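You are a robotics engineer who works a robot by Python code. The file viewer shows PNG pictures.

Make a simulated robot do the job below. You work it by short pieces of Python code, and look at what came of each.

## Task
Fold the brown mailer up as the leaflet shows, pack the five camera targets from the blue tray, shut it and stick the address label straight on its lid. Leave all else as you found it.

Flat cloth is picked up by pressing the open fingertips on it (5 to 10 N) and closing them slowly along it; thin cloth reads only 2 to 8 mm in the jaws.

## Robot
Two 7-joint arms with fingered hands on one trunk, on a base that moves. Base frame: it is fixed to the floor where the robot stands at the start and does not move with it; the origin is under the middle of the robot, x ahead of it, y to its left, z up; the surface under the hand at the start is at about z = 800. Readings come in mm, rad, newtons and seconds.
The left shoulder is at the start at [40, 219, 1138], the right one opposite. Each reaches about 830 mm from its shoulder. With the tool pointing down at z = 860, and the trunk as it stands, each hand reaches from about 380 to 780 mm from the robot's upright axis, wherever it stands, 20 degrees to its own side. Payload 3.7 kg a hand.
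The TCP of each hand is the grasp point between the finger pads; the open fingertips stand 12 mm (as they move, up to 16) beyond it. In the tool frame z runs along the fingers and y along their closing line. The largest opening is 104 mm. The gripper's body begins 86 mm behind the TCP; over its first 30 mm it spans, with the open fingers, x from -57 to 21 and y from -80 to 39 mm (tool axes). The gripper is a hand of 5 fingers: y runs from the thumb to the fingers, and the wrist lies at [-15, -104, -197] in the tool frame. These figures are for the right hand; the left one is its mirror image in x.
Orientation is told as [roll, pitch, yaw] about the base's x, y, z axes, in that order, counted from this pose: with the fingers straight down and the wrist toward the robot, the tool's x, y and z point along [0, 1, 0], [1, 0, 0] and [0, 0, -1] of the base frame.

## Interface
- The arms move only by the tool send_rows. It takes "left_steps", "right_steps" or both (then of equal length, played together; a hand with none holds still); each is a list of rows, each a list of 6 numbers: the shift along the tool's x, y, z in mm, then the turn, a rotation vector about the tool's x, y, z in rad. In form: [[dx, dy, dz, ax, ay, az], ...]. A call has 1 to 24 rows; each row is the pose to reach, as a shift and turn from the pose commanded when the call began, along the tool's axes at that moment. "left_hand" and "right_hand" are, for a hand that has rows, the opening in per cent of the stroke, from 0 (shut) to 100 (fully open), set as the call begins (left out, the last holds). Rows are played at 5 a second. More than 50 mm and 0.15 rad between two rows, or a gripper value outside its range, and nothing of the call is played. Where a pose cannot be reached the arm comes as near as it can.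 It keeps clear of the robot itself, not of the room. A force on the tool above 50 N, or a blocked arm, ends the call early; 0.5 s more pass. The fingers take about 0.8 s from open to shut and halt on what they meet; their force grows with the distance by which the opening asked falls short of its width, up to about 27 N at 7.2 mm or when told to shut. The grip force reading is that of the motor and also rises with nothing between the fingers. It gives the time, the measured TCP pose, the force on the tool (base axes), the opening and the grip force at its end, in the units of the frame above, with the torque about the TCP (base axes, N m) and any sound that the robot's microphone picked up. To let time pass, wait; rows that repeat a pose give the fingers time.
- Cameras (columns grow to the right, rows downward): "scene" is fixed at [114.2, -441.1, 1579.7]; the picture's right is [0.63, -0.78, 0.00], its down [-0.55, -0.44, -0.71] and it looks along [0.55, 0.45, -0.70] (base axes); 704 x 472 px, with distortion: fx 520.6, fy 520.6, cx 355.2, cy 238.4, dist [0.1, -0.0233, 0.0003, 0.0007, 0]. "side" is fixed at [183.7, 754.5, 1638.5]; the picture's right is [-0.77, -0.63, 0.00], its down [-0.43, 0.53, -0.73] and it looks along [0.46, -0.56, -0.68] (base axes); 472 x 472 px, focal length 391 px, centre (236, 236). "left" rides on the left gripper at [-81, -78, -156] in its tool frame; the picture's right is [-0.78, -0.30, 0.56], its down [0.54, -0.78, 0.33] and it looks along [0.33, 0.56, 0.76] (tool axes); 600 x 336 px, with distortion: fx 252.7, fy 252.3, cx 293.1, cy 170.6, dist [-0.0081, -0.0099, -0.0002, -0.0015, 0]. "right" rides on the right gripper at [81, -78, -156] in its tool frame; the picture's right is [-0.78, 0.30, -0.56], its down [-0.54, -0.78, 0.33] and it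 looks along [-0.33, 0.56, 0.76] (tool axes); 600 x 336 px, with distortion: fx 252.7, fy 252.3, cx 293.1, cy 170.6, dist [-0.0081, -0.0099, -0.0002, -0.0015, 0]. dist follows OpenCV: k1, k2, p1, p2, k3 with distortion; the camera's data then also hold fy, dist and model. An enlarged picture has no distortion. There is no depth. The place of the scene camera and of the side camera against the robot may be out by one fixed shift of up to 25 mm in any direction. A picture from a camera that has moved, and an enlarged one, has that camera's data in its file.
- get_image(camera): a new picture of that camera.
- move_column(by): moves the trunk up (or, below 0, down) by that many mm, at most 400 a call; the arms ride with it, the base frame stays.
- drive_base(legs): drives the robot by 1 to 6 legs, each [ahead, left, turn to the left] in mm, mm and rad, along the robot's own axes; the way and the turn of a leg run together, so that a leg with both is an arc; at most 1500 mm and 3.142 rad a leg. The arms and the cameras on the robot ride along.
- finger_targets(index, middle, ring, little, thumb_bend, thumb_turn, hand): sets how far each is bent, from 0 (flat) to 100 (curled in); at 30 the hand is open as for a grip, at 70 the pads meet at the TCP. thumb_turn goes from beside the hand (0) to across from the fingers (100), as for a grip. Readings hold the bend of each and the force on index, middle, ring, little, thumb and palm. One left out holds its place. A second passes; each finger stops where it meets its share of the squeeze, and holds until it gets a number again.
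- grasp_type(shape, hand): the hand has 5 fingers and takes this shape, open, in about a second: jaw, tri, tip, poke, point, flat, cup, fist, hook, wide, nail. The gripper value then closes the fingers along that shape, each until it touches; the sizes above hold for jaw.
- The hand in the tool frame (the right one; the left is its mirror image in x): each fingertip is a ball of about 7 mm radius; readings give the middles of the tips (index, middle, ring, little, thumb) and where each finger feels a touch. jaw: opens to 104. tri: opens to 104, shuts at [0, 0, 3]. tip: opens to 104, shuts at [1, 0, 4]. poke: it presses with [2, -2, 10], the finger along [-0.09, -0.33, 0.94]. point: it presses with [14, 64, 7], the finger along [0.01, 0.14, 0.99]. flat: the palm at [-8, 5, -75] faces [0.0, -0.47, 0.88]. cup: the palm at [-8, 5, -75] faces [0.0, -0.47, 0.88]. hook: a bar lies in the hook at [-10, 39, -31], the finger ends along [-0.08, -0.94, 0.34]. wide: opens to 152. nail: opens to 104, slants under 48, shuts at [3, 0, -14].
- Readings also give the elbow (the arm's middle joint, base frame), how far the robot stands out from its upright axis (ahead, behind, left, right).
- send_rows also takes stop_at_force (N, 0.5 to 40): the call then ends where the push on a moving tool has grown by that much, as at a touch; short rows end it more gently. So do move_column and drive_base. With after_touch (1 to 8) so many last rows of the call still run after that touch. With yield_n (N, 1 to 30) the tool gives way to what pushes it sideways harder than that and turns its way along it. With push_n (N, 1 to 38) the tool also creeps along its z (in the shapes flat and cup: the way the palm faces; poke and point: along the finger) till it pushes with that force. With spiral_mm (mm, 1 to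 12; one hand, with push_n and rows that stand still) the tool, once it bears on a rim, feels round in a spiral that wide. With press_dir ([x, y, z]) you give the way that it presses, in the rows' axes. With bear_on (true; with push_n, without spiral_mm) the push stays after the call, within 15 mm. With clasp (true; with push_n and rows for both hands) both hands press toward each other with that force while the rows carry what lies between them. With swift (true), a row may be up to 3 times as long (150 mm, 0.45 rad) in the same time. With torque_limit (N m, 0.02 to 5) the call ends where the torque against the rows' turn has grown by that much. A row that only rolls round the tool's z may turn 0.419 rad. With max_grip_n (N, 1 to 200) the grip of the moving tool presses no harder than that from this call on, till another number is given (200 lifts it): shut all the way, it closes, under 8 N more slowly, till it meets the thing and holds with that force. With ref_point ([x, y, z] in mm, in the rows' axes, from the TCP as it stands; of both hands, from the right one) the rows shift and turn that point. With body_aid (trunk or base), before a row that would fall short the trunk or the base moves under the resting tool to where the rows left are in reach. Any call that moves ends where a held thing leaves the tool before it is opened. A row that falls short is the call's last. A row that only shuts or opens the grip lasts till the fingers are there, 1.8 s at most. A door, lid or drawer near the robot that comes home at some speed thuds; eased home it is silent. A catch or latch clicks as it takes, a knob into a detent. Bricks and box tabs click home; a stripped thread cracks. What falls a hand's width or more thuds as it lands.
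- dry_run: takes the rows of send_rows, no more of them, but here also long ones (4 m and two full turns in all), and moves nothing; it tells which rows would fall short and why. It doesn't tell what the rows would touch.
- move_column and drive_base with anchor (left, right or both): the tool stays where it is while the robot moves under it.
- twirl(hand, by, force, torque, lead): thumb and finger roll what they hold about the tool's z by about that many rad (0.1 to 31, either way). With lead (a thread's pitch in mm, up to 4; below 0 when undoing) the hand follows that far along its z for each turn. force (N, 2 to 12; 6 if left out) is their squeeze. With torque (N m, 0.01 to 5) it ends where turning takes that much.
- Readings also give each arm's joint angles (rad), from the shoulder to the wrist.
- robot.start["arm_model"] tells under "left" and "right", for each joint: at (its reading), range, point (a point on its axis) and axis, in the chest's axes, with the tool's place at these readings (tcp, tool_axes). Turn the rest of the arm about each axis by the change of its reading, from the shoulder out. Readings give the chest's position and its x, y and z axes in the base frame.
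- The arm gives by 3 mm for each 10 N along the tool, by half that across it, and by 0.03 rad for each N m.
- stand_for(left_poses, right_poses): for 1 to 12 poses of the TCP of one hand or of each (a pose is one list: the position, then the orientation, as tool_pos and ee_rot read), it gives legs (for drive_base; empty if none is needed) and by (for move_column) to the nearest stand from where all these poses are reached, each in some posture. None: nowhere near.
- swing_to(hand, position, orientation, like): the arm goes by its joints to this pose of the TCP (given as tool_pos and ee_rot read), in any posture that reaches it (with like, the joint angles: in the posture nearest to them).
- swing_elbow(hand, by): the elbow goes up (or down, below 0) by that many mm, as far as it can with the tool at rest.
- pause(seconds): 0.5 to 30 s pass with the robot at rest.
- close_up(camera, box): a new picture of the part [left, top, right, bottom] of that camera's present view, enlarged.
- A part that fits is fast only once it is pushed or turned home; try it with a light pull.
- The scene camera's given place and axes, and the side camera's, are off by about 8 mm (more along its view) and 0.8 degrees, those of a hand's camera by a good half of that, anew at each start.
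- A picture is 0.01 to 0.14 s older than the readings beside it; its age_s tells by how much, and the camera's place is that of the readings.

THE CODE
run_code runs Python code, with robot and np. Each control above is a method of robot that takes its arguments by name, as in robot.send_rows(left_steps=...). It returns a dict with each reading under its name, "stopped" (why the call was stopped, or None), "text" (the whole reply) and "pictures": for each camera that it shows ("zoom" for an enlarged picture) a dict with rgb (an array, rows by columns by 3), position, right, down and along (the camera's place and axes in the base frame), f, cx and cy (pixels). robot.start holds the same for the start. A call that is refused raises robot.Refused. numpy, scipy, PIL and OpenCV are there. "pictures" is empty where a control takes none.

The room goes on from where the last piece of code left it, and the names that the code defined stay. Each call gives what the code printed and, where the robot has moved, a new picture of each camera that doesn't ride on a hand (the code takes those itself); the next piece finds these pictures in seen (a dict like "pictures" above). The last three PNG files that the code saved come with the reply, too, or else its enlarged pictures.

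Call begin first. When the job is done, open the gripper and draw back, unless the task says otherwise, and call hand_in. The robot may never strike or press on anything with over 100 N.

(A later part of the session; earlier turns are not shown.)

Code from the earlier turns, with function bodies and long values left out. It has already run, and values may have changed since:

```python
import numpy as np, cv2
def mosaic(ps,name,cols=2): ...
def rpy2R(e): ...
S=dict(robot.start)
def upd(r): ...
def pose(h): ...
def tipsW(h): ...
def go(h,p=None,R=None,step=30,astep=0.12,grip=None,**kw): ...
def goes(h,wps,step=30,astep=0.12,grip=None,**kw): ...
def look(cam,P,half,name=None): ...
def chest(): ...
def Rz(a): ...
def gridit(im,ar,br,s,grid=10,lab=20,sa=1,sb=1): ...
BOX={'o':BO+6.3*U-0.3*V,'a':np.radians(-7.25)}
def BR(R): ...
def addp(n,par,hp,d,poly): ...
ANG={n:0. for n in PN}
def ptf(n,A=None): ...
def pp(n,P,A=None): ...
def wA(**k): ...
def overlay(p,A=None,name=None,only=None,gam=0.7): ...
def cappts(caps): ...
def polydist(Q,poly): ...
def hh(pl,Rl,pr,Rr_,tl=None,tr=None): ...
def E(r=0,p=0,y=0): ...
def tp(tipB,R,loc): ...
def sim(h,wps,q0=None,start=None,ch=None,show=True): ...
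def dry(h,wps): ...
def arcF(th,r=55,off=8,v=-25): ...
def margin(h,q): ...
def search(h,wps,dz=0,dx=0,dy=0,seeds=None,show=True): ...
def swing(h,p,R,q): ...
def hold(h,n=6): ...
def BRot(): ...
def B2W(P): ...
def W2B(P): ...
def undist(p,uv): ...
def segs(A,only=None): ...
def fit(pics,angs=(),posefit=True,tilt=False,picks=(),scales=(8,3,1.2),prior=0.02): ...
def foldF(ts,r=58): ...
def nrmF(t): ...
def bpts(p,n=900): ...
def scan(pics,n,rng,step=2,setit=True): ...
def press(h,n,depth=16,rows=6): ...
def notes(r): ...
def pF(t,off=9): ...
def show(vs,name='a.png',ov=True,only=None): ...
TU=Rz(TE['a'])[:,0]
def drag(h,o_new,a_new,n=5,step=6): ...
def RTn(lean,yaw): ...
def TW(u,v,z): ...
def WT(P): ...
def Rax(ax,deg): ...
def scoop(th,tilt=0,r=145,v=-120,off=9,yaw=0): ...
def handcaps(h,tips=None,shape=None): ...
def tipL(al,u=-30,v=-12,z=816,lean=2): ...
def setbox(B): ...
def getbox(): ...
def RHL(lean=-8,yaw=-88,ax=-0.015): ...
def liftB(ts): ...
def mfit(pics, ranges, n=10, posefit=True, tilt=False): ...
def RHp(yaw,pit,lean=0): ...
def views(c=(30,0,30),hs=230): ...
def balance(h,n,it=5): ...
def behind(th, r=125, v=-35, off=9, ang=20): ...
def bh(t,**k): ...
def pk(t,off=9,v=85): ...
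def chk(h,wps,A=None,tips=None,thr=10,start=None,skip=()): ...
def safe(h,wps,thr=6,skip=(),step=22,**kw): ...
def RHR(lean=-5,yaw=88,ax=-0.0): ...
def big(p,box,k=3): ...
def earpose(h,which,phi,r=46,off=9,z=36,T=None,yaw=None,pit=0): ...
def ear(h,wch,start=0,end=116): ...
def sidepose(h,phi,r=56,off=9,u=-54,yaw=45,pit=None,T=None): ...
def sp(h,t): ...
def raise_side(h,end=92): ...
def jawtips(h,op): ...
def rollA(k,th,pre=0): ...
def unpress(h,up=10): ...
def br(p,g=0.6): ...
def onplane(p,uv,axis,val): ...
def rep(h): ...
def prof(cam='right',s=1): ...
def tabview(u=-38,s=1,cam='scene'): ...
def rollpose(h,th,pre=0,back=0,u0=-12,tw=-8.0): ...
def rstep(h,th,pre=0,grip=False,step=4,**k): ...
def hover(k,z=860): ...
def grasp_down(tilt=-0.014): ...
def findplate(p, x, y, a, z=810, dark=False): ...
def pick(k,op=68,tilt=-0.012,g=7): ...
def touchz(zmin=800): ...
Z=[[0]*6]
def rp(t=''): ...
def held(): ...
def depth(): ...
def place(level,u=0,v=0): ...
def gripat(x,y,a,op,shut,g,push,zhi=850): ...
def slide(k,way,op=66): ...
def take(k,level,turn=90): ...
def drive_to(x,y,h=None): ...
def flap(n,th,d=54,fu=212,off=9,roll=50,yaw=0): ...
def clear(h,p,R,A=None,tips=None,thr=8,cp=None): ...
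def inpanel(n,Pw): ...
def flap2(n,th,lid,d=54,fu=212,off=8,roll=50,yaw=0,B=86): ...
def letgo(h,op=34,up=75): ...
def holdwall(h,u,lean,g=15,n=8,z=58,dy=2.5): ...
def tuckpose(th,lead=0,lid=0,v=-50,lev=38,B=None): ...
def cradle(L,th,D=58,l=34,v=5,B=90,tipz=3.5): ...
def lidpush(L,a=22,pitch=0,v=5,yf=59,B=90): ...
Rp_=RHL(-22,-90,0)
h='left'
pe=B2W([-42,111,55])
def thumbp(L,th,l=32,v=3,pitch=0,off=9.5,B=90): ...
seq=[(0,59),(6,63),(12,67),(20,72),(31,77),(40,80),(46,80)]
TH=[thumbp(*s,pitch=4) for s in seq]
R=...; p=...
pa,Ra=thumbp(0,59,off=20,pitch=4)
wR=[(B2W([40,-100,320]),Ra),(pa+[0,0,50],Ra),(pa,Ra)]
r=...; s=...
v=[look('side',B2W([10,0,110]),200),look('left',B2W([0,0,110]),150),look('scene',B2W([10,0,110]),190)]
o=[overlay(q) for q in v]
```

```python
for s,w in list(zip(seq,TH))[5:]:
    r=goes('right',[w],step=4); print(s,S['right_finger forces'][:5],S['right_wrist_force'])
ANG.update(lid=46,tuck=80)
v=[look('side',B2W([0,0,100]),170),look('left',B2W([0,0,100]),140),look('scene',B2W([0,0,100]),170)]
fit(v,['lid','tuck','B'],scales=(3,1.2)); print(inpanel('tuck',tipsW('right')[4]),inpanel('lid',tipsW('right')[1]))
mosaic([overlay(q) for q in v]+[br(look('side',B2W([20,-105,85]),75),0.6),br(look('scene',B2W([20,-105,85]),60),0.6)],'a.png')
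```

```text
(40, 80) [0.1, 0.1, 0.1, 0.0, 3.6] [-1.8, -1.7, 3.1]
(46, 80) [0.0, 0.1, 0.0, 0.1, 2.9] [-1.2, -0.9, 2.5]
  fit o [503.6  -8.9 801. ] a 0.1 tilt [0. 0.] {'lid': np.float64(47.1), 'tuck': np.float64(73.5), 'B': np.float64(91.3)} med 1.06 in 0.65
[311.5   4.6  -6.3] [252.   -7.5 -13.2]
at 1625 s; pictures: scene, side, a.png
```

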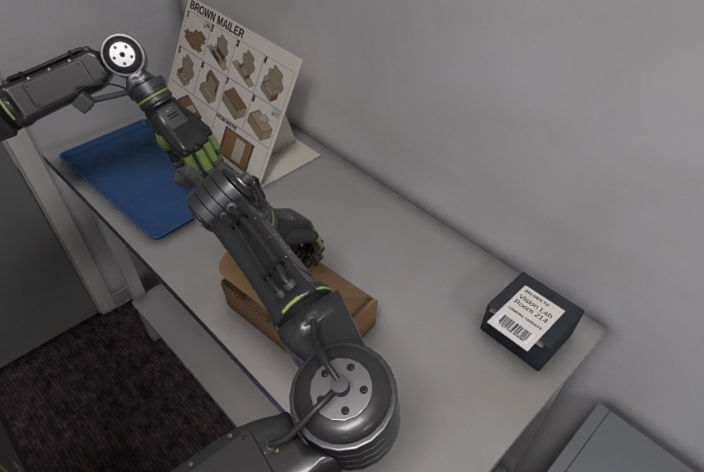

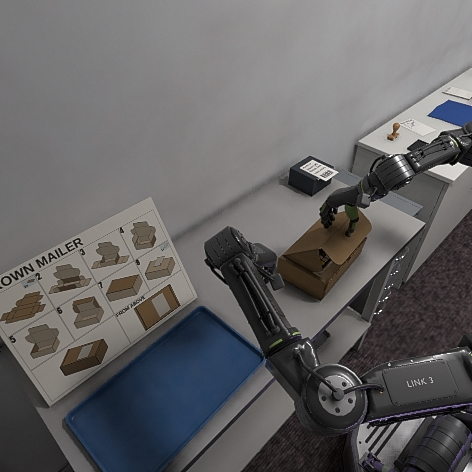

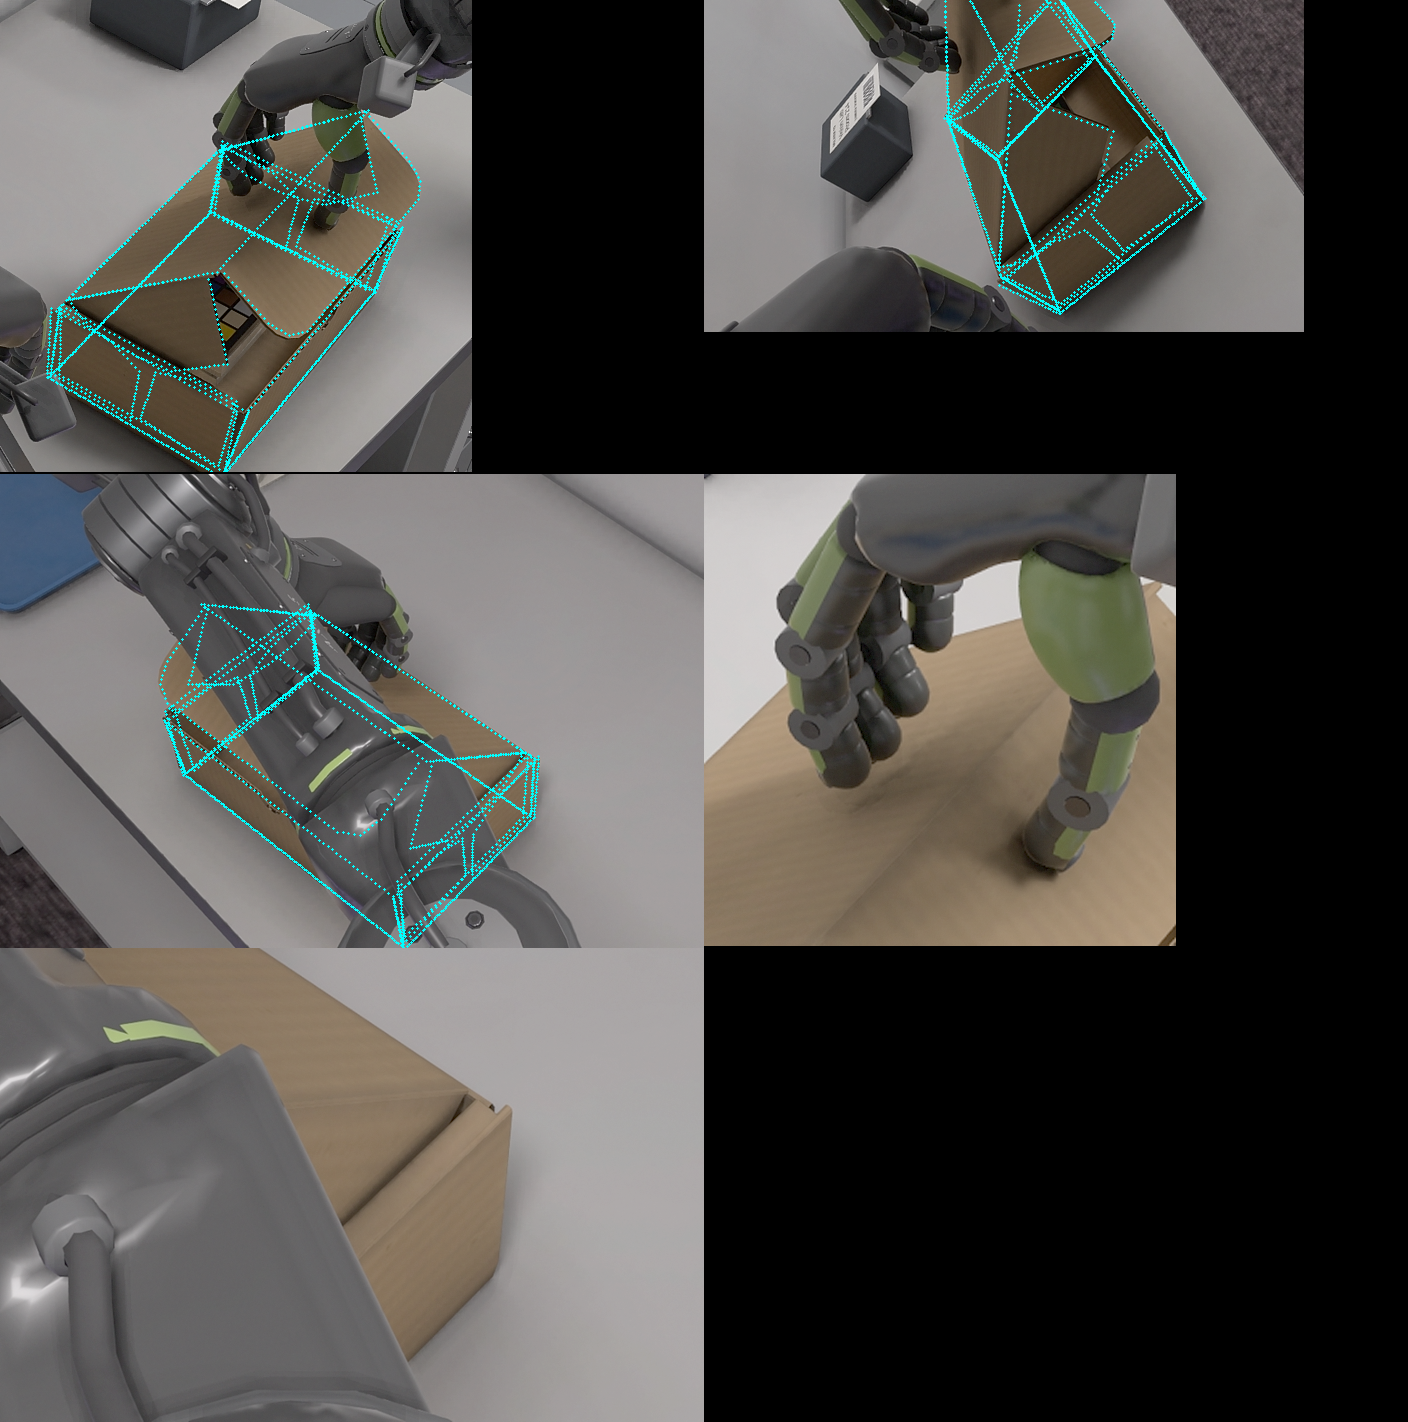

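```python
upd(robot.send_rows(left_steps=Z*4,left_hand=55)); print(S['left_fingertips'])
Rs=RHL(2,-90+4.5,0); ps=B2W([86,22,48])
wL=[(B2W([105,230,120]),Rs),(B2W([108,22,85]),Rs),(ps+12*BR(np.eye(3))[:,0],Rs)]
print(chk('left',wL,thr=10),dry('left',wL),clear('left',ps,Rs,thr=8),hh(ps,Rs,*pose('right')),hh(ps,Rs,*cradle(71,102)))
print(W2B(ps+np.array(S['left_fingertips'])@Rs.T).round(1))
```

```text
[[-5.6, 36.2, 5.3], [11.3, 35.6, 4.0], [27.1, 36.0, 1.0], [43.5, 37.9, -12.1], [-0.2, -37.1, 3.2]]
{'hands': 55} every row is in reach {'B:i1': 6, 'B:i2': 4, 'B:i3': 4, 'B:t2': 2, 'B:t3': 3, 'lid:i1': 6, 'lid:i2': 5, 'lid:t2': 2, 'lid:t3': 8} (54, 'cam', 'palm') (78, 'cam', 'i1')
[[ 83.1 -14.5  42.8]
 [ 99.9 -12.6  43.5]
 [115.8 -11.8  46. ]
 [132.7 -12.4  58.5]
 [ 82.8  59.   44.9]]
at 1627 s; pictures: scene, side
```

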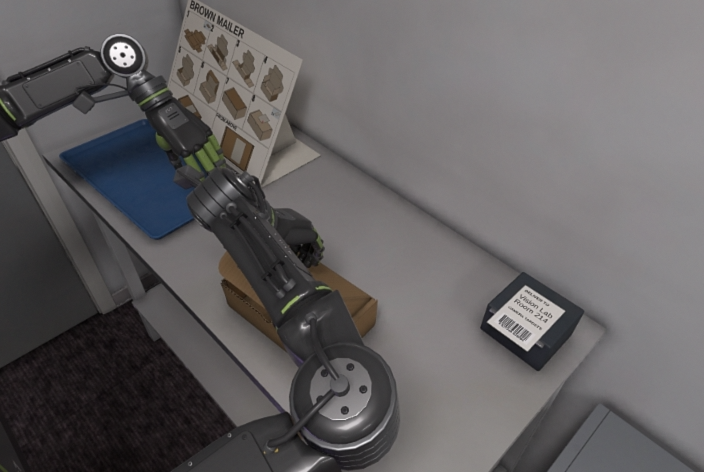

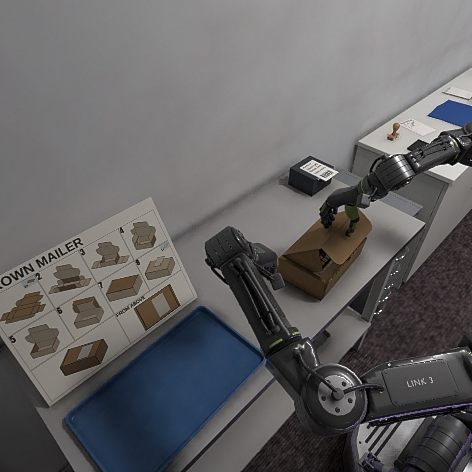

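```python
safe('left',wL,step=18)
r=go('left',ps-3*BR(np.eye(3))[:,0],Rs,step=2,stop_at_force=1.5); print(W2B(tipsW('left'))[[0,4]].round(1),S['left_finger forces'])
def tuckstate(show_=True):
    v=[look('side',B2W([-20,0,100]),150),look('right',B2W([-55,30,100]),110),look('scene',B2W([0,0,100]),170)]
    fit(v,['lid','tuck','B','F'],scales=(3,1.2)); print('thumb',inpanel('tuck',tipsW('right')[4]),'mid',inpanel('lid',tipsW('right')[1]),'tip',W2B(pp('tuck',[352,0,0])).round(1),'wall',W2B(pp('F',[-144.7,0,0])).round(1))
    if show_: mosaic([overlay(q,only=['tuck','lid','F']) for q in v[:2]]+[br(v[1],0.6)],'a.png')
for (L,th,pt) in [(49,86,-2),(52,95,-8),(54,101,-12)]:
    r=goes('right',[thumbp(L,th,l=30,pitch=pt,off=8,B=90.5)],step=3,astep=0.04); print(L,th,S['right_finger forces'][:5],S['right_wrist_force'],S['left_finger forces'][:5])
    if np.linalg.norm(S['right_wrist_force'])>11: break
ANG.update(lid=L,tuck=th-3); tuckstate()
```

```text
STOPPED stopped in row 9 (left hand): the force on the tool changed by as much as was asked; the commanded pose now lies on the row's line, as far along as the tool got
[[ 81.5 -14.2  43.4]
 [ 81.4  58.3  46.3]] [0.0, 0.0, 0.1, 0.0, 1.0, 0.1]
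49 86 [0.0, 0.0, 0.0, 0.0, 4.4] [-3.5, -0.3, 2.3] [0.0, 0.0, 0.0, 0.0, 1.9]
52 95 [0.0, 0.0, 0.1, 0.0, 6.0] [-5.5, -0.4, 3.7] [1.1, 0.1, 0.1, 0.0, 2.1]
54 101 [0.0, 0.1, 0.1, 0.0, 7.9] [-6.2, -0.2, 4.6] [2.2, 0.0, 0.1, 0.0, 2.2]
  fit o [507.6  -8.7 801. ] a 0.28 tilt [0. 0.] {'lid': np.float64(58.2), 'tuck': np.float64(90.8), 'B': np.float64(90.0), 'F': np.float64(84.2)} med 0.9 in 0.65
thumb [308.8   1.5  -8. ] mid [247.6  -7.9 -17.8] tip [-81.9   0.   89. ] wall [-79.1  -0.   72.6]
at 1638 s; pictures: scene, side, a.png
```

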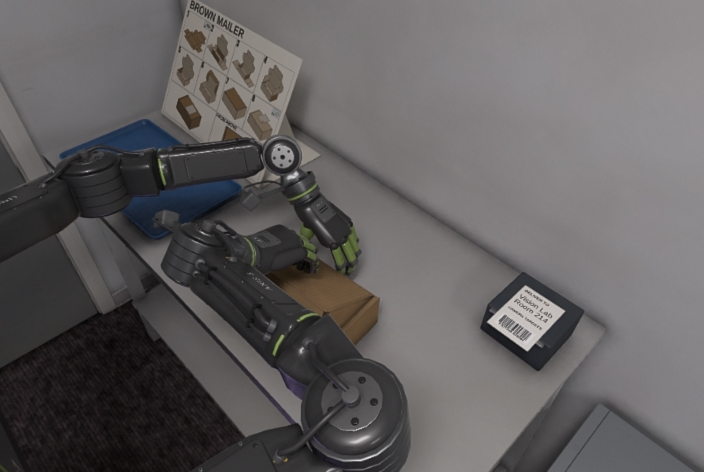

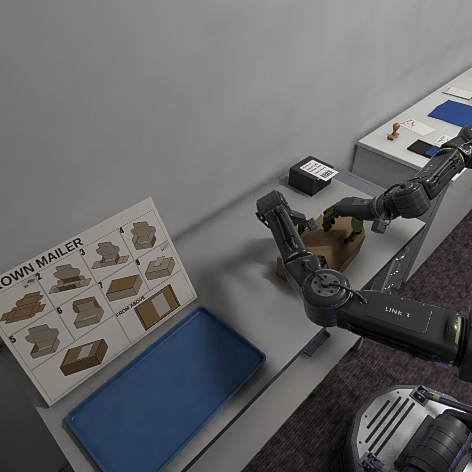

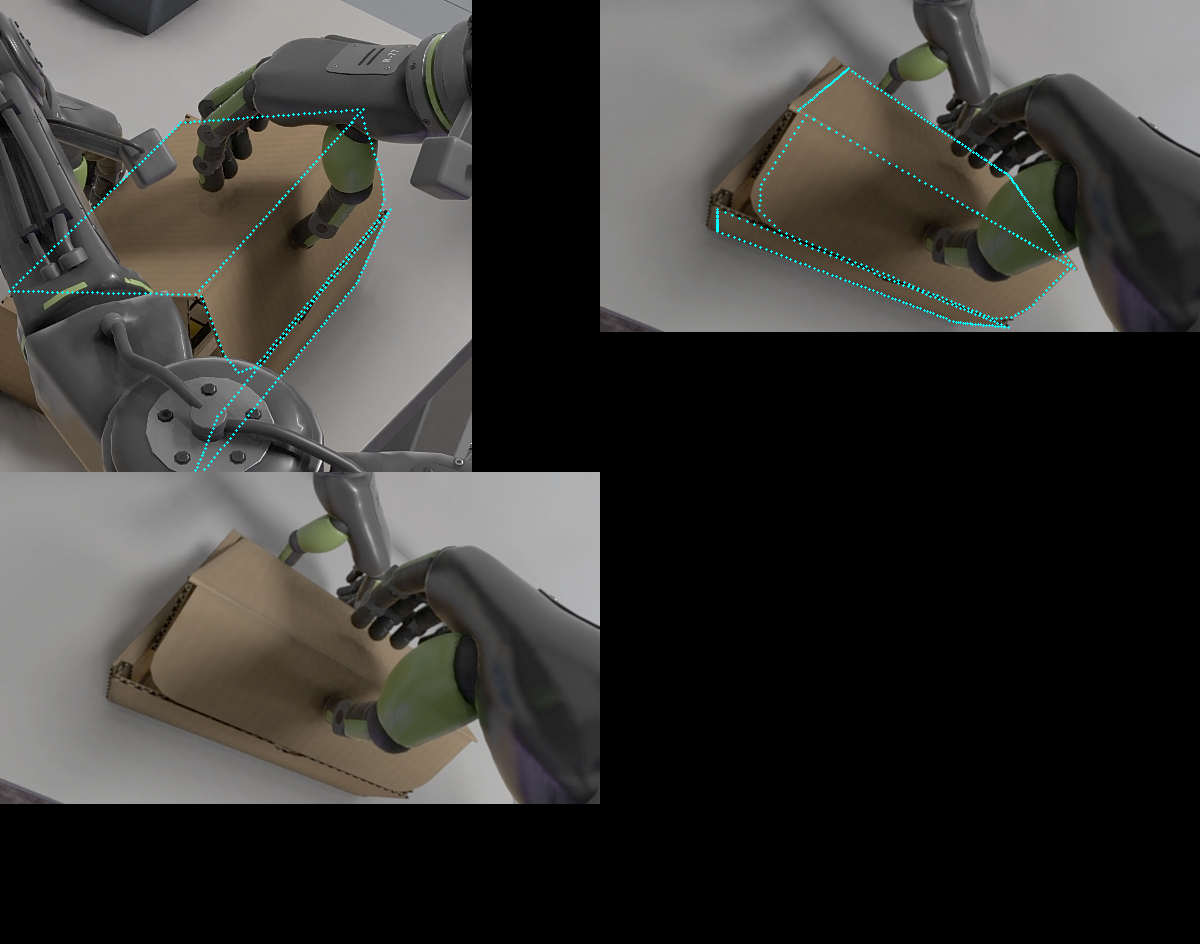

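```python
def tmove(L,th,extra=0,dp=0,**kw):
    l=inpanel('tuck',tipsW('right')[4]); P0_=pp('tuck',l); P1=pp('tuck',l,wA(lid=L,tuck=th)); d=P1-P0_
    n=BR(np.eye(3))@ptf('tuck',wA(lid=L,tuck=th))[0][:,2] if False else (pp('tuck',l+[0,0,1],wA(lid=L,tuck=th))-P1)
    p,R=pose('right'); t4=np.array(S['right_fingertips'][4]); R2=Rax(BR(np.eye(3))[:,1],dp)@R
    p2=p+R@t4+d+extra*n-R2@t4
    r=go('right',p2,R2,step=2,astep=0.03,**kw); ANG.update(lid=L,tuck=th); print('moved',(BR(np.eye(3)).T@(pose('right')[0]+pose('right')[1]@t4-p-R@t4)).round(1),'wanted',(BR(np.eye(3)).T@d).round(1),S['right_finger forces'][:5],S['right_wrist_force'],S['left_finger forces'][:5]); return r
tmove(59,101,extra=3,dp=-3); tuckstate()
```

```text
moved [ 6.   0.4 -5.4] wanted [ 2.5 -0.  -5. ] [0.0, 0.0, 0.0, 0.0, 8.6] [-7.8, -0.7, 4.6] [3.8, 0.1, 0.0, 0.0, 1.8]
  fit o [510.5  -7.7 801. ] a 0.15 tilt [0. 0.] {'lid': np.float64(57.6), 'tuck': np.float64(108.0), 'B': np.float64(91.0), 'F': np.float64(83.7)} med 1.31 in 0.61
thumb [306.9   1.8  -7.6] mid [243.2  -8.5 -18.5] tip [-64.7   0.   80.3] wall [-79.7   0.   72.6]
at 1639 s; pictures: scene, side, a.png
```

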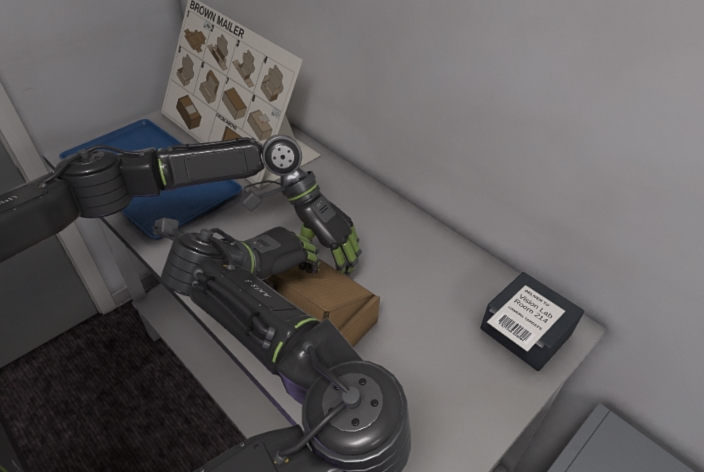

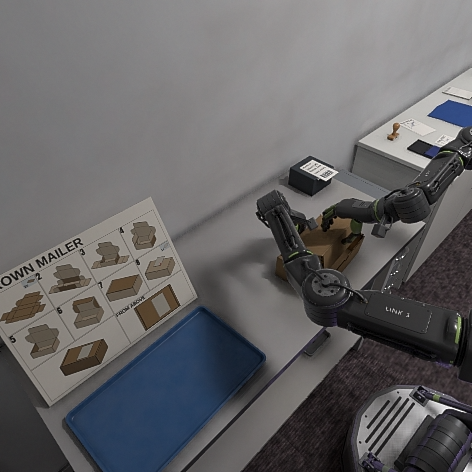

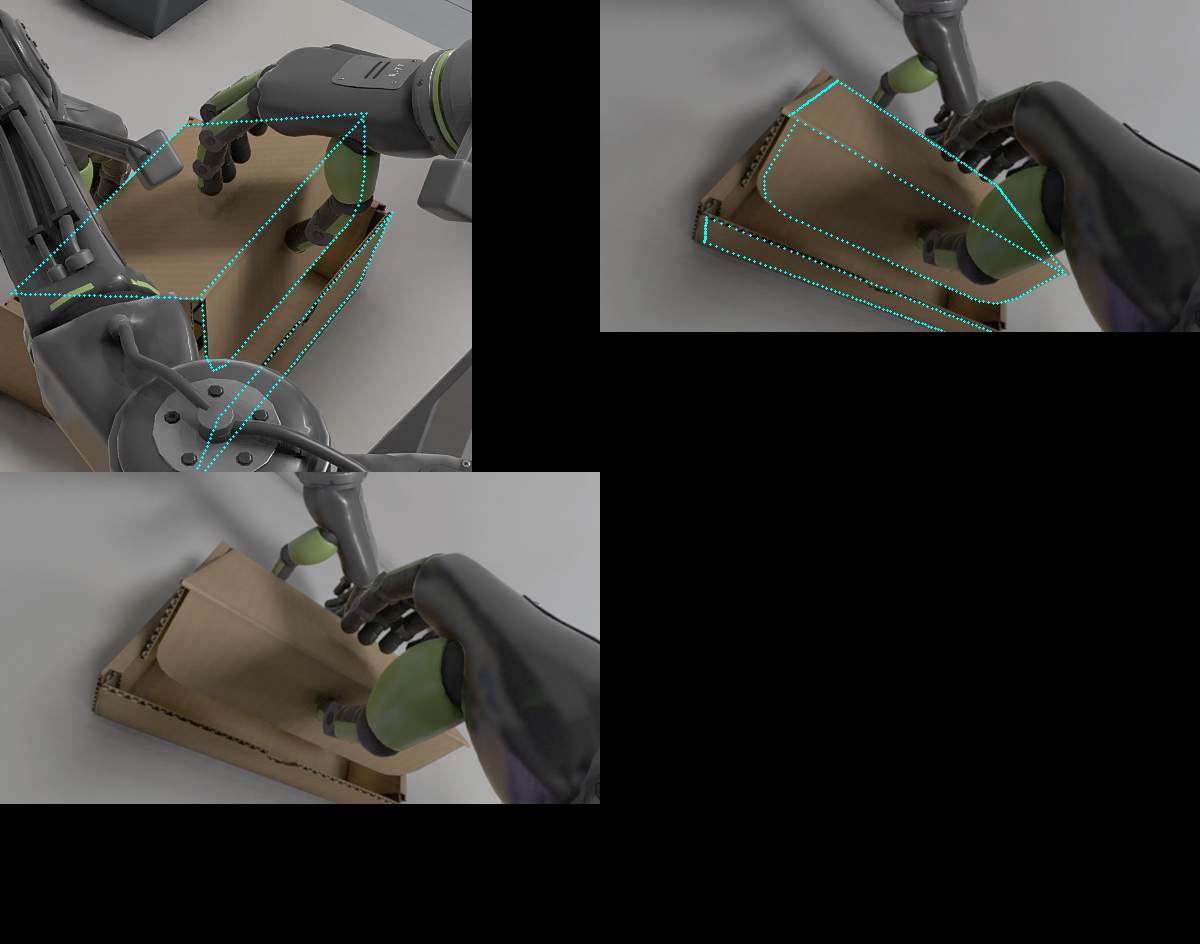

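```python
tmove(65,105,stop_at_force=5); tmove(72,102,stop_at_force=5); tuckstate()
```

```text
moved [ -6.    0.4 -18.1] wanted [ -6.8   0.  -16.9] [0.1, 0.0, 0.0, 0.1, 6.7] [-6.7, -0.2, 3.8] [3.1, 0.0, 0.0, 0.1, 2.1]
moved [ -4.6  -1.1 -15.8] wanted [ -4.4   0.  -16.7] [0.0, 4.7, 0.1, 0.1, 5.1] [-4.6, 0.0, 3.9] [3.0, 0.0, 0.1, 0.0, 2.2]
  fit o [509.7  -7.7 801. ] a 0.17 tilt [0. 0.] {'lid': np.float64(73.9), 'tuck': np.float64(107.1), 'B': np.float64(90.3), 'F': np.float64(84.5)} med 1.52 in 0.57
thumb [304.5   1.5  -9.7] mid [235.4  -9.5  -9. ] tip [-61.9  -0.   43.9] wall [-78.8   0.   72.7]
at 1644 s; pictures: scene, side, a.png
```

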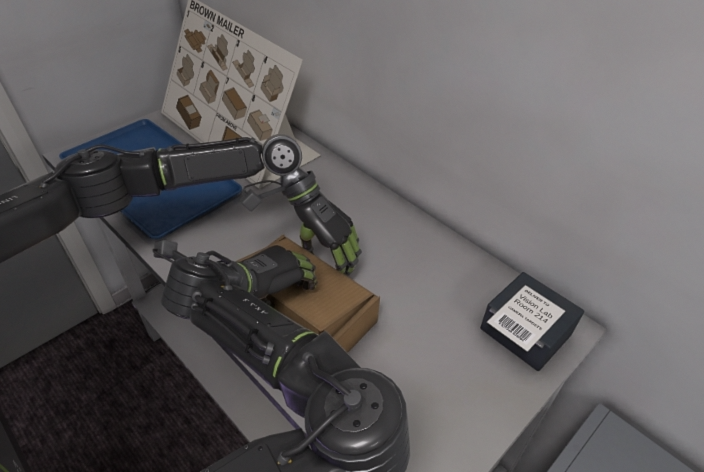

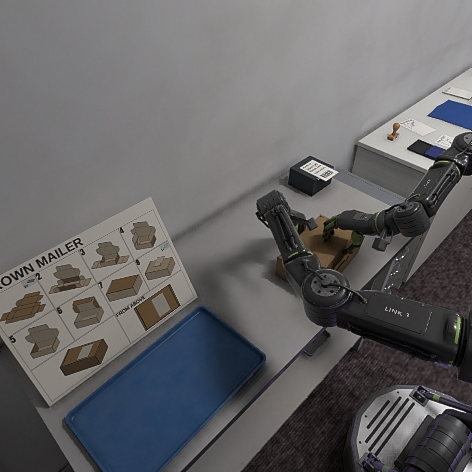

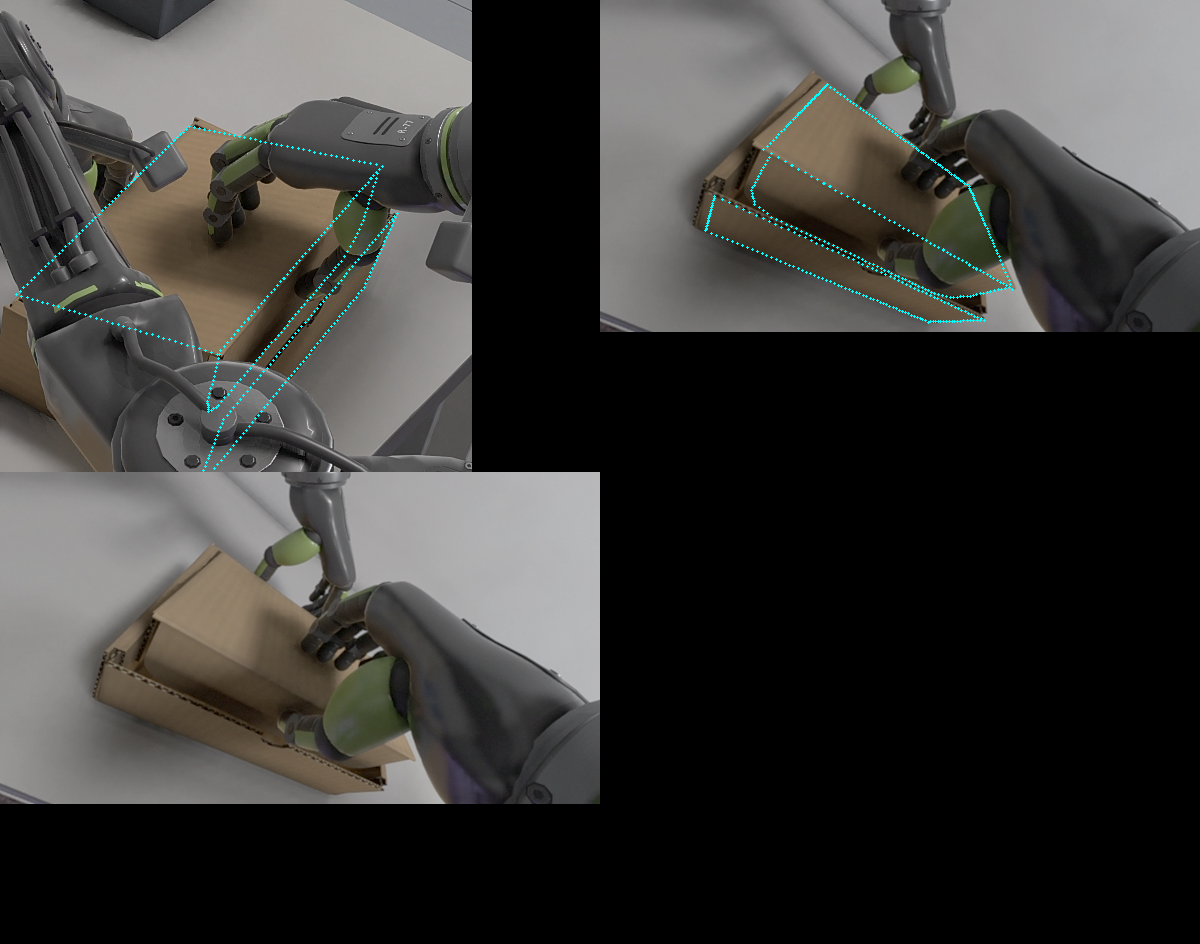

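```python
BU=BR(np.eye(3))[:,0]
def fingerp(L,a,pitch,v=-3,off=9.5):
    Pf=pp('lid',[284.7-a,v,-off],wA(lid=L,B=90.3)); R=E(0,pitch,0); return Pf-R@np.array(S['right_fingertips'][1]),R
for (L,a,pt,vv) in [(74,36,-10,-9),(75,30,4,-8),(79,28,10,-8),(84,28,10,-8),(88,28,10,-8)]:
    r=goes('right',[fingerp(L,a,pt,v=vv)],step=2.5,astep=0.04,stop_at_force=8); print(L,S['right_finger forces'][:5],S['right_wrist_force'],S['left_finger forces'][:5],W2B(tipsW('right'))[[1,4]].round(1).tolist())
    if r['stopped']: break
ANG.update(lid=L,tuck=88)
mosaic([br(look('side',B2W([-20,0,70]),150),0.7),br(look('right',B2W([-55,30,70]),110),0.7),br(look('scene',B2W([0,-40,60]),130),0.7)],'a.png')
```

```text
74 [0.0, 2.4, 0.0, 0.1, 0.2] [1.0, -0.4, 1.7] [0.2, 0.1, 0.0, 0.0, 0.5] [[-28.6, -8.2, 109.7], [-79.2, 3.0, 102.3]]
75 [0.0, 1.3, 0.0, 0.0, 0.0] [1.0, 1.5, 1.6] [0.2, 0.1, 0.0, 0.1, 0.3] [[-27.3, -8.7, 109.2], [-87.9, 2.4, 114.9]]
79 [0.1, 1.5, 0.1, 0.1, 0.0] [1.1, -0.2, 1.8] [0.2, 0.0, 0.0, 0.1, 0.3] [[-38.9, -8.2, 103.9], [-98.0, 2.1, 115.1]]
84 [1.9, 0.0, 0.1, 0.0, 0.1] [-0.2, -1.1, 2.5] [0.2, 0.0, 0.1, 0.1, 0.4] [[-38.7, -7.6, 93.8], [-98.2, 2.7, 104.2]]
88 [0.0, 0.1, 0.1, 0.0, 0.0] [0.5, 0.1, 0.6] [0.0, 0.1, 0.1, 0.0, 0.1] [[-40.8, -8.0, 85.0], [-100.2, 2.3, 95.5]]
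at 1651 s; pictures: scene, side, a.png
```

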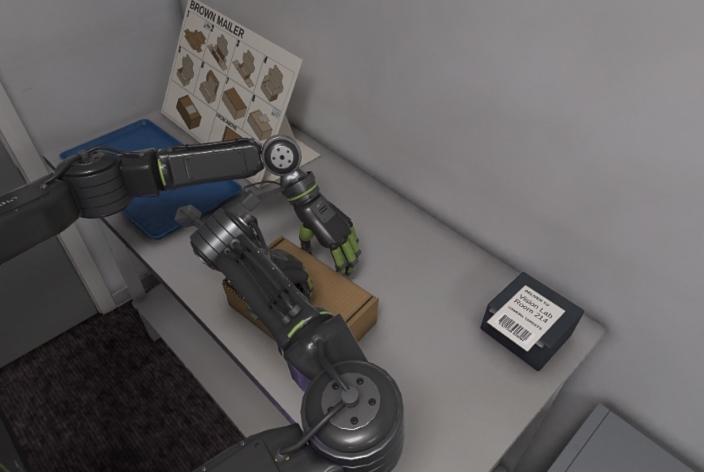

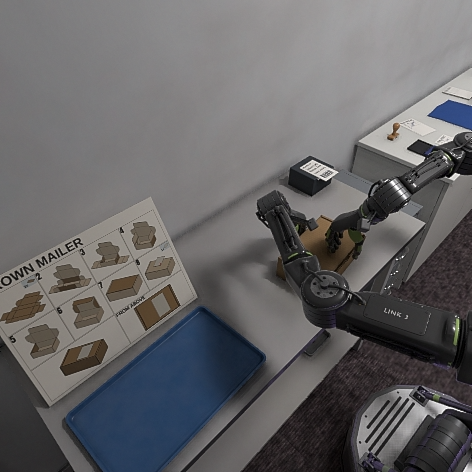

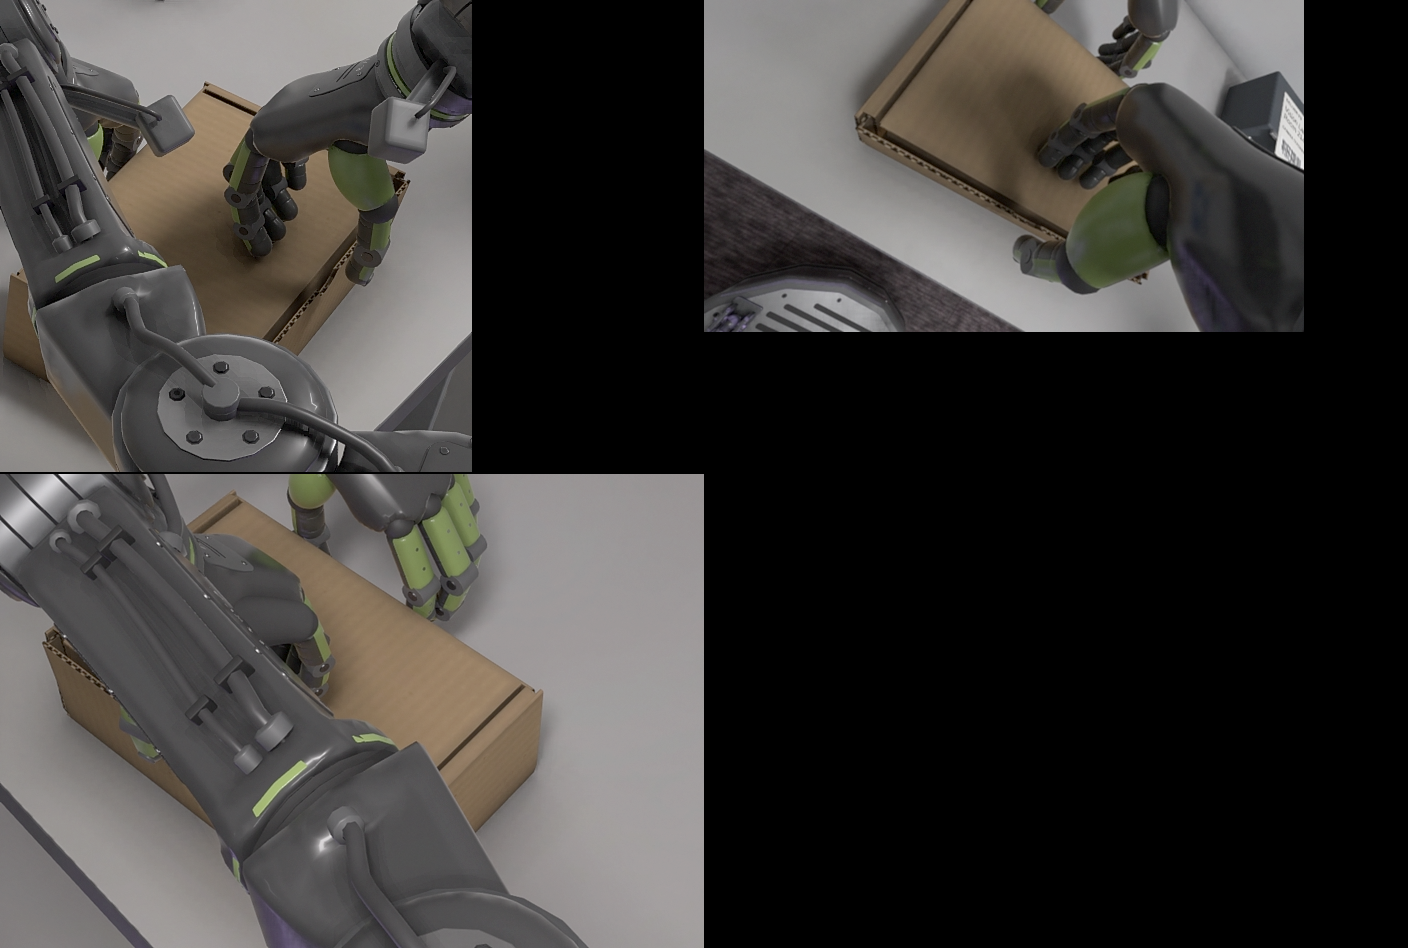

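```python
p,R=pose('right'); r=go('right',p-[0,0,12],R,step=1,stop_at_force=4); print(notes(r),W2B(tipsW('right'))[[0,1]].round(1),S['right_finger forces'],S['right_wrist_force'])
upd(robot.pause(seconds=1)); print(notes(S),W2B(tipsW('right'))[[0,1]].round(1),S['right_finger forces'])
p,R=pose('right'); go('right',p+[0,0,12],R,step=3); print(S['right_finger forces']); go('right',p+[0,0,70],R,step=15)
p,R=pose('left'); go('left',p+BU*20,R,step=6); goes('left',[(p+BU*20+[0,0,70],R),(B2W([20,290,170]),RHL(-5,-85,0))],step=25)
goes('right',[(B2W([-40,-200,200]),E(0,0,0)),(B2W([-20,-330,230]),E(0,0,-10))],step=30)
upd(robot.pause(seconds=3))
ANG.update(lid=90,tuck=88,DL=89,DR=89)
v=views((0,0,45),140); fit(v,['lid','B','F','SL','SR'],scales=(3,1.2)); mosaic([br(q,0.7) for q in v]+[overlay(q,only=['lid','F','SL','SR','B']) for q in v],'a.png')
```

```text
STOPPED stopped in row 8 (right hand): the force on the tool changed by as much as was asked; the commanded pose now lies on the row's line, as far along as the tool got
 [[-41.8   7.5  78.8]
 [-42.2 -10.8  78.7]] [2.1, 0.0, 0.0, 0.0, 0.1, 0.0] [-0.5, -0.1, 1.8]
 [[-40.5   8.1  79.7]
 [-42.5 -10.5  79. ]] [2.9, 0.0, 0.0, 0.0, 0.1, 0.0]
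[0.1, 0.1, 0.0, 0.1, 0.1, 0.0]
  fit o [505.9  -8.6 801. ] a 0.47 tilt [0. 0.] {'lid': np.float64(90.7), 'B': np.float64(91.1), 'F': np.float64(85.2), 'SL': np.float64(87.4), 'SR': np.float64(91.3)} med 0.63 in 0.84
at 1667 s; pictures: scene, side, a.png
```

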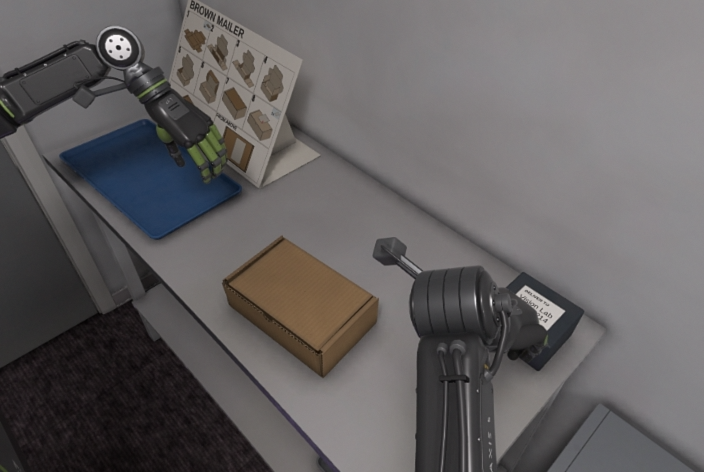

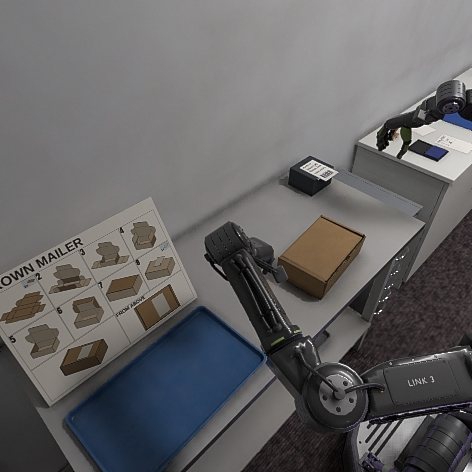

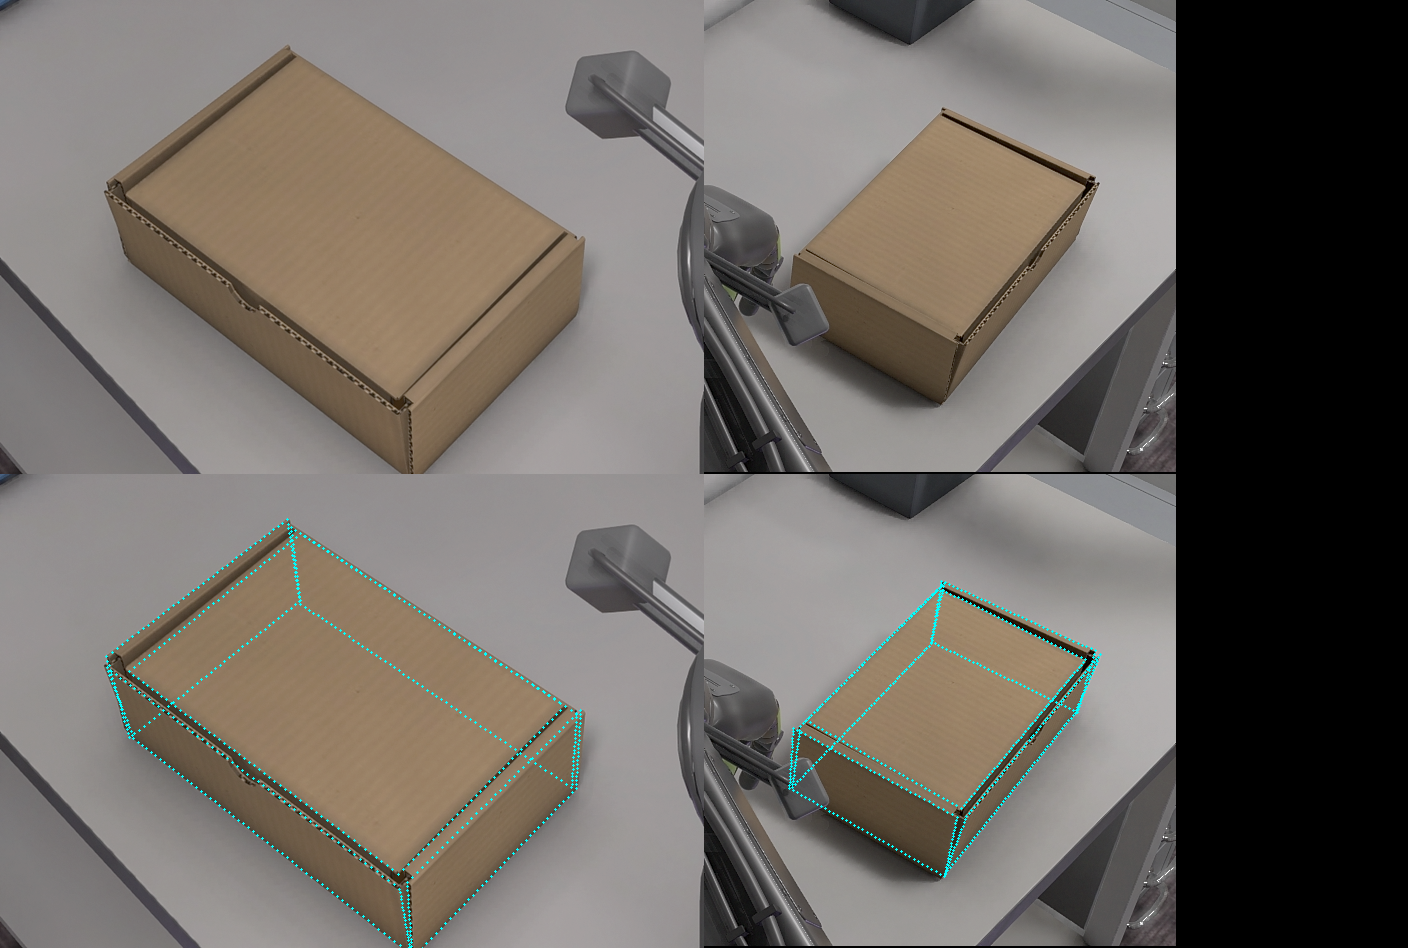

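```python
BU=BR(np.eye(3))[:,0]
Rs=RHL(2,-90+4.5,0); ps=B2W([86,15,45])
safe('left',[(B2W([105,230,120]),Rs),(B2W([108,15,85]),Rs),(ps+12*BU,Rs)],step=20)
go('left',ps-1.5*BU,Rs,step=3,stop_at_force=1.5); print(W2B(tipsW('left'))[[0,4]].round(1))
upd(robot.send_rows(right_steps=Z*3,right_hand=60))
Rq=E(0,-27,0); t4=np.array(S['right_fingertips'][4]); pq=tp([-98,22,62],Rq,t4)
safe('right',[(B2W([-60,-150,170]),E(0,-15,0)),(pq+[0,0,45],Rq),(pq,Rq)],step=22)
r=go('right',pq+BU*24,Rq,step=1.2,stop_at_force=7); upd(robot.pause(seconds=1)); print(W2B(tipsW('right'))[[1,4]].round(1),S['right_finger forces'],S['right_wrist_force'],S['left_finger forces'])
v=[look('side',B2W([-20,0,60]),140),look('right',B2W([-60,40,60]),100),look('scene',B2W([0,0,50]),140)]; fit([v[0],v[2]],['F','B','lid'],scales=(3,1.2))
mosaic([br(q,0.7) for q in v],'a.png')
```

```text
[[ 83.9 -19.8  40.9]
 [ 84.7  51.4  42. ]]
[[ -7.9  10.6  96.2]
 [-78.7  21.9  61.9]] [0.1, 0.0, 0.0, 0.1, 3.7, 0.1] [-2.8, 0.3, 0.1] [0.8, 0.0, 0.0, 0.0, 2.5, 0.1]
  fit o [510.1  -9.1 801. ] a 0.46 tilt [0. 0.] {'F': np.float64(89.2), 'B': np.float64(89.4), 'lid': np.float64(89.7)} med 1.07 in 0.63
at 1686 s; pictures: scene, side, a.png
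```

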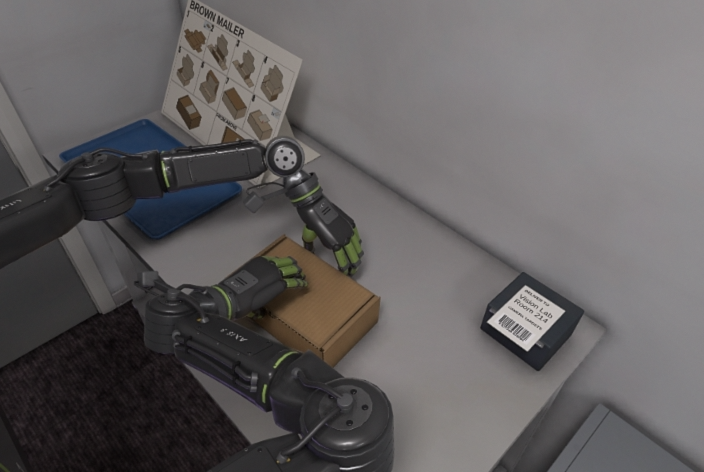

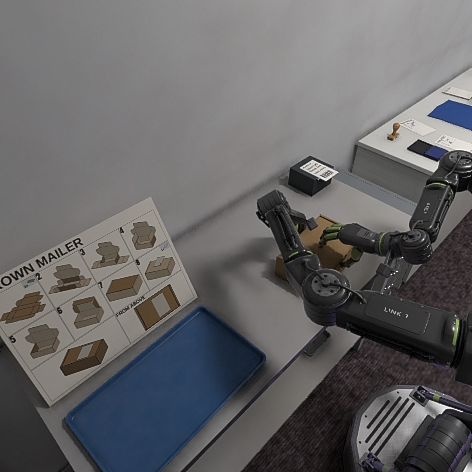

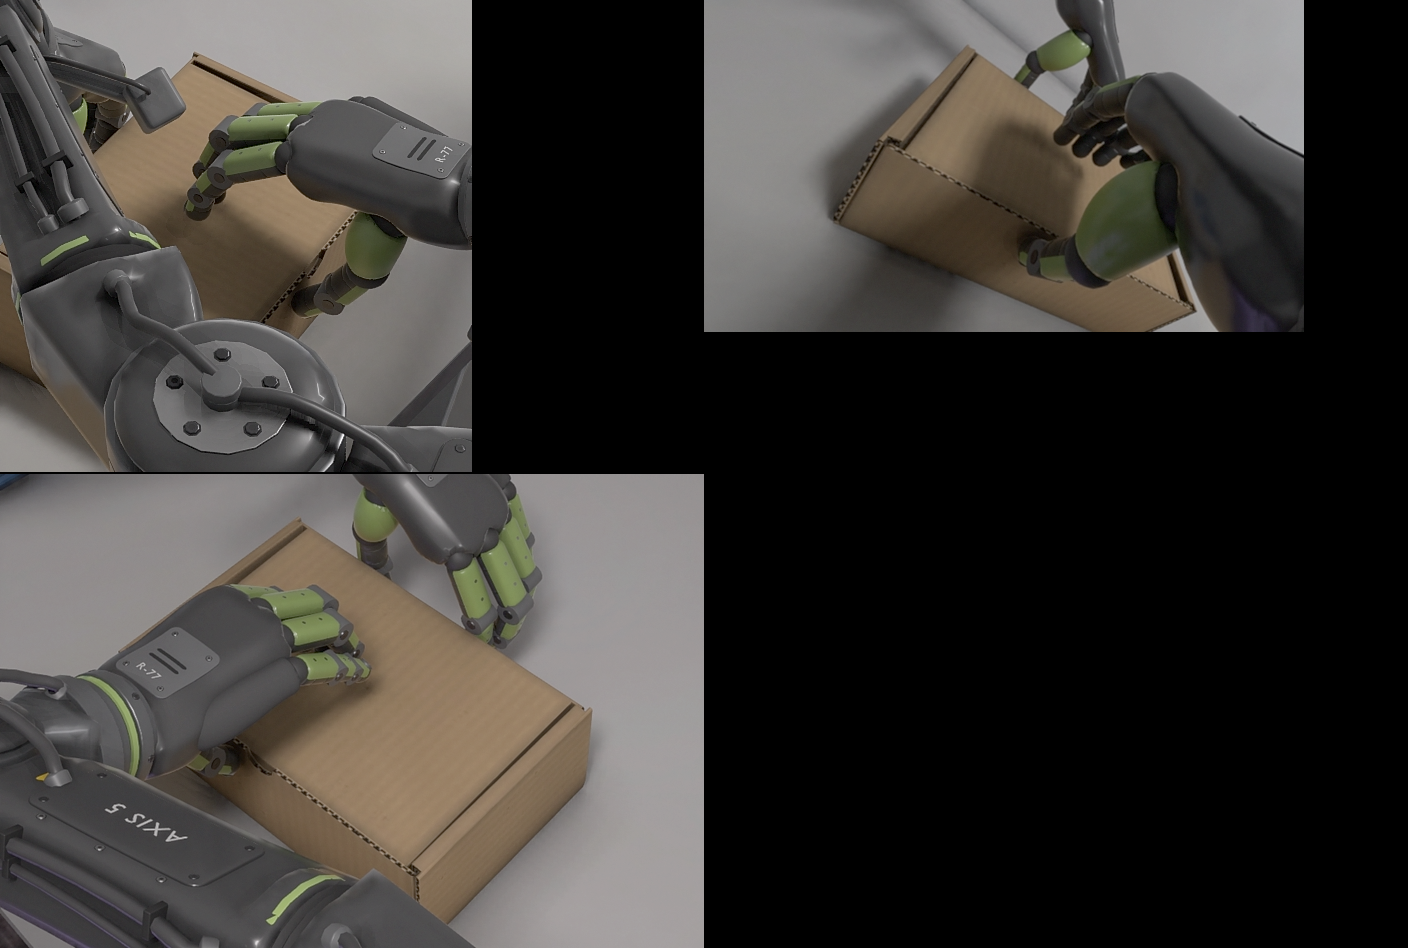

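```python
BU=BR(np.eye(3))[:,0]
p,R=pose('right'); r=go('right',p+BU*3.5,R,step=1,stop_at_force=4); upd(robot.pause(seconds=1.5)); print(S['right_finger forces'],S['right_wrist_force'])
p,R=pose('right'); go('right',p-BU*16,R,step=3); go('right',p-BU*20+[0,0,60],R,step=15)
p,R=pose('left'); go('left',p+BU*20,R,step=6); goes('left',[(p+BU*20+[0,0,70],R),(B2W([10,290,170]),RHL(-5,-85,0))],step=25)
wR=[(B2W([-40,-200,190]),E(0,-5,0)),(np.array([620,-400,1000.]),rpy2R([0,-0.15,0]))]; print(dry('right',wR))
goes('right',wR,step=30); upd(robot.pause(seconds=1))
v=views((0,0,45),140); fit(v,['lid','B','F'],scales=(3,1.2))
LC=np.array([745,-325,870.])
L1=[look('scene',LC,95),look('side',LC,110),look('right',LC,95),look('left',LC,110)]
mosaic([br(q,0.7) for q in v+L1],'a.png')
```

```text
[0.0, 0.1, 0.0, 0.0, 8.1, 0.0] [-7.7, -1.2, -1.7]
every row is in reach
  fit o [508.1  -9.2 801. ] a 0.89 tilt [0. 0.] {'lid': np.float64(90.3), 'B': np.float64(91.0), 'F': np.float64(88.6)} med 0.52 in 0.89
at 1703 s; pictures: scene, side, a.png
```

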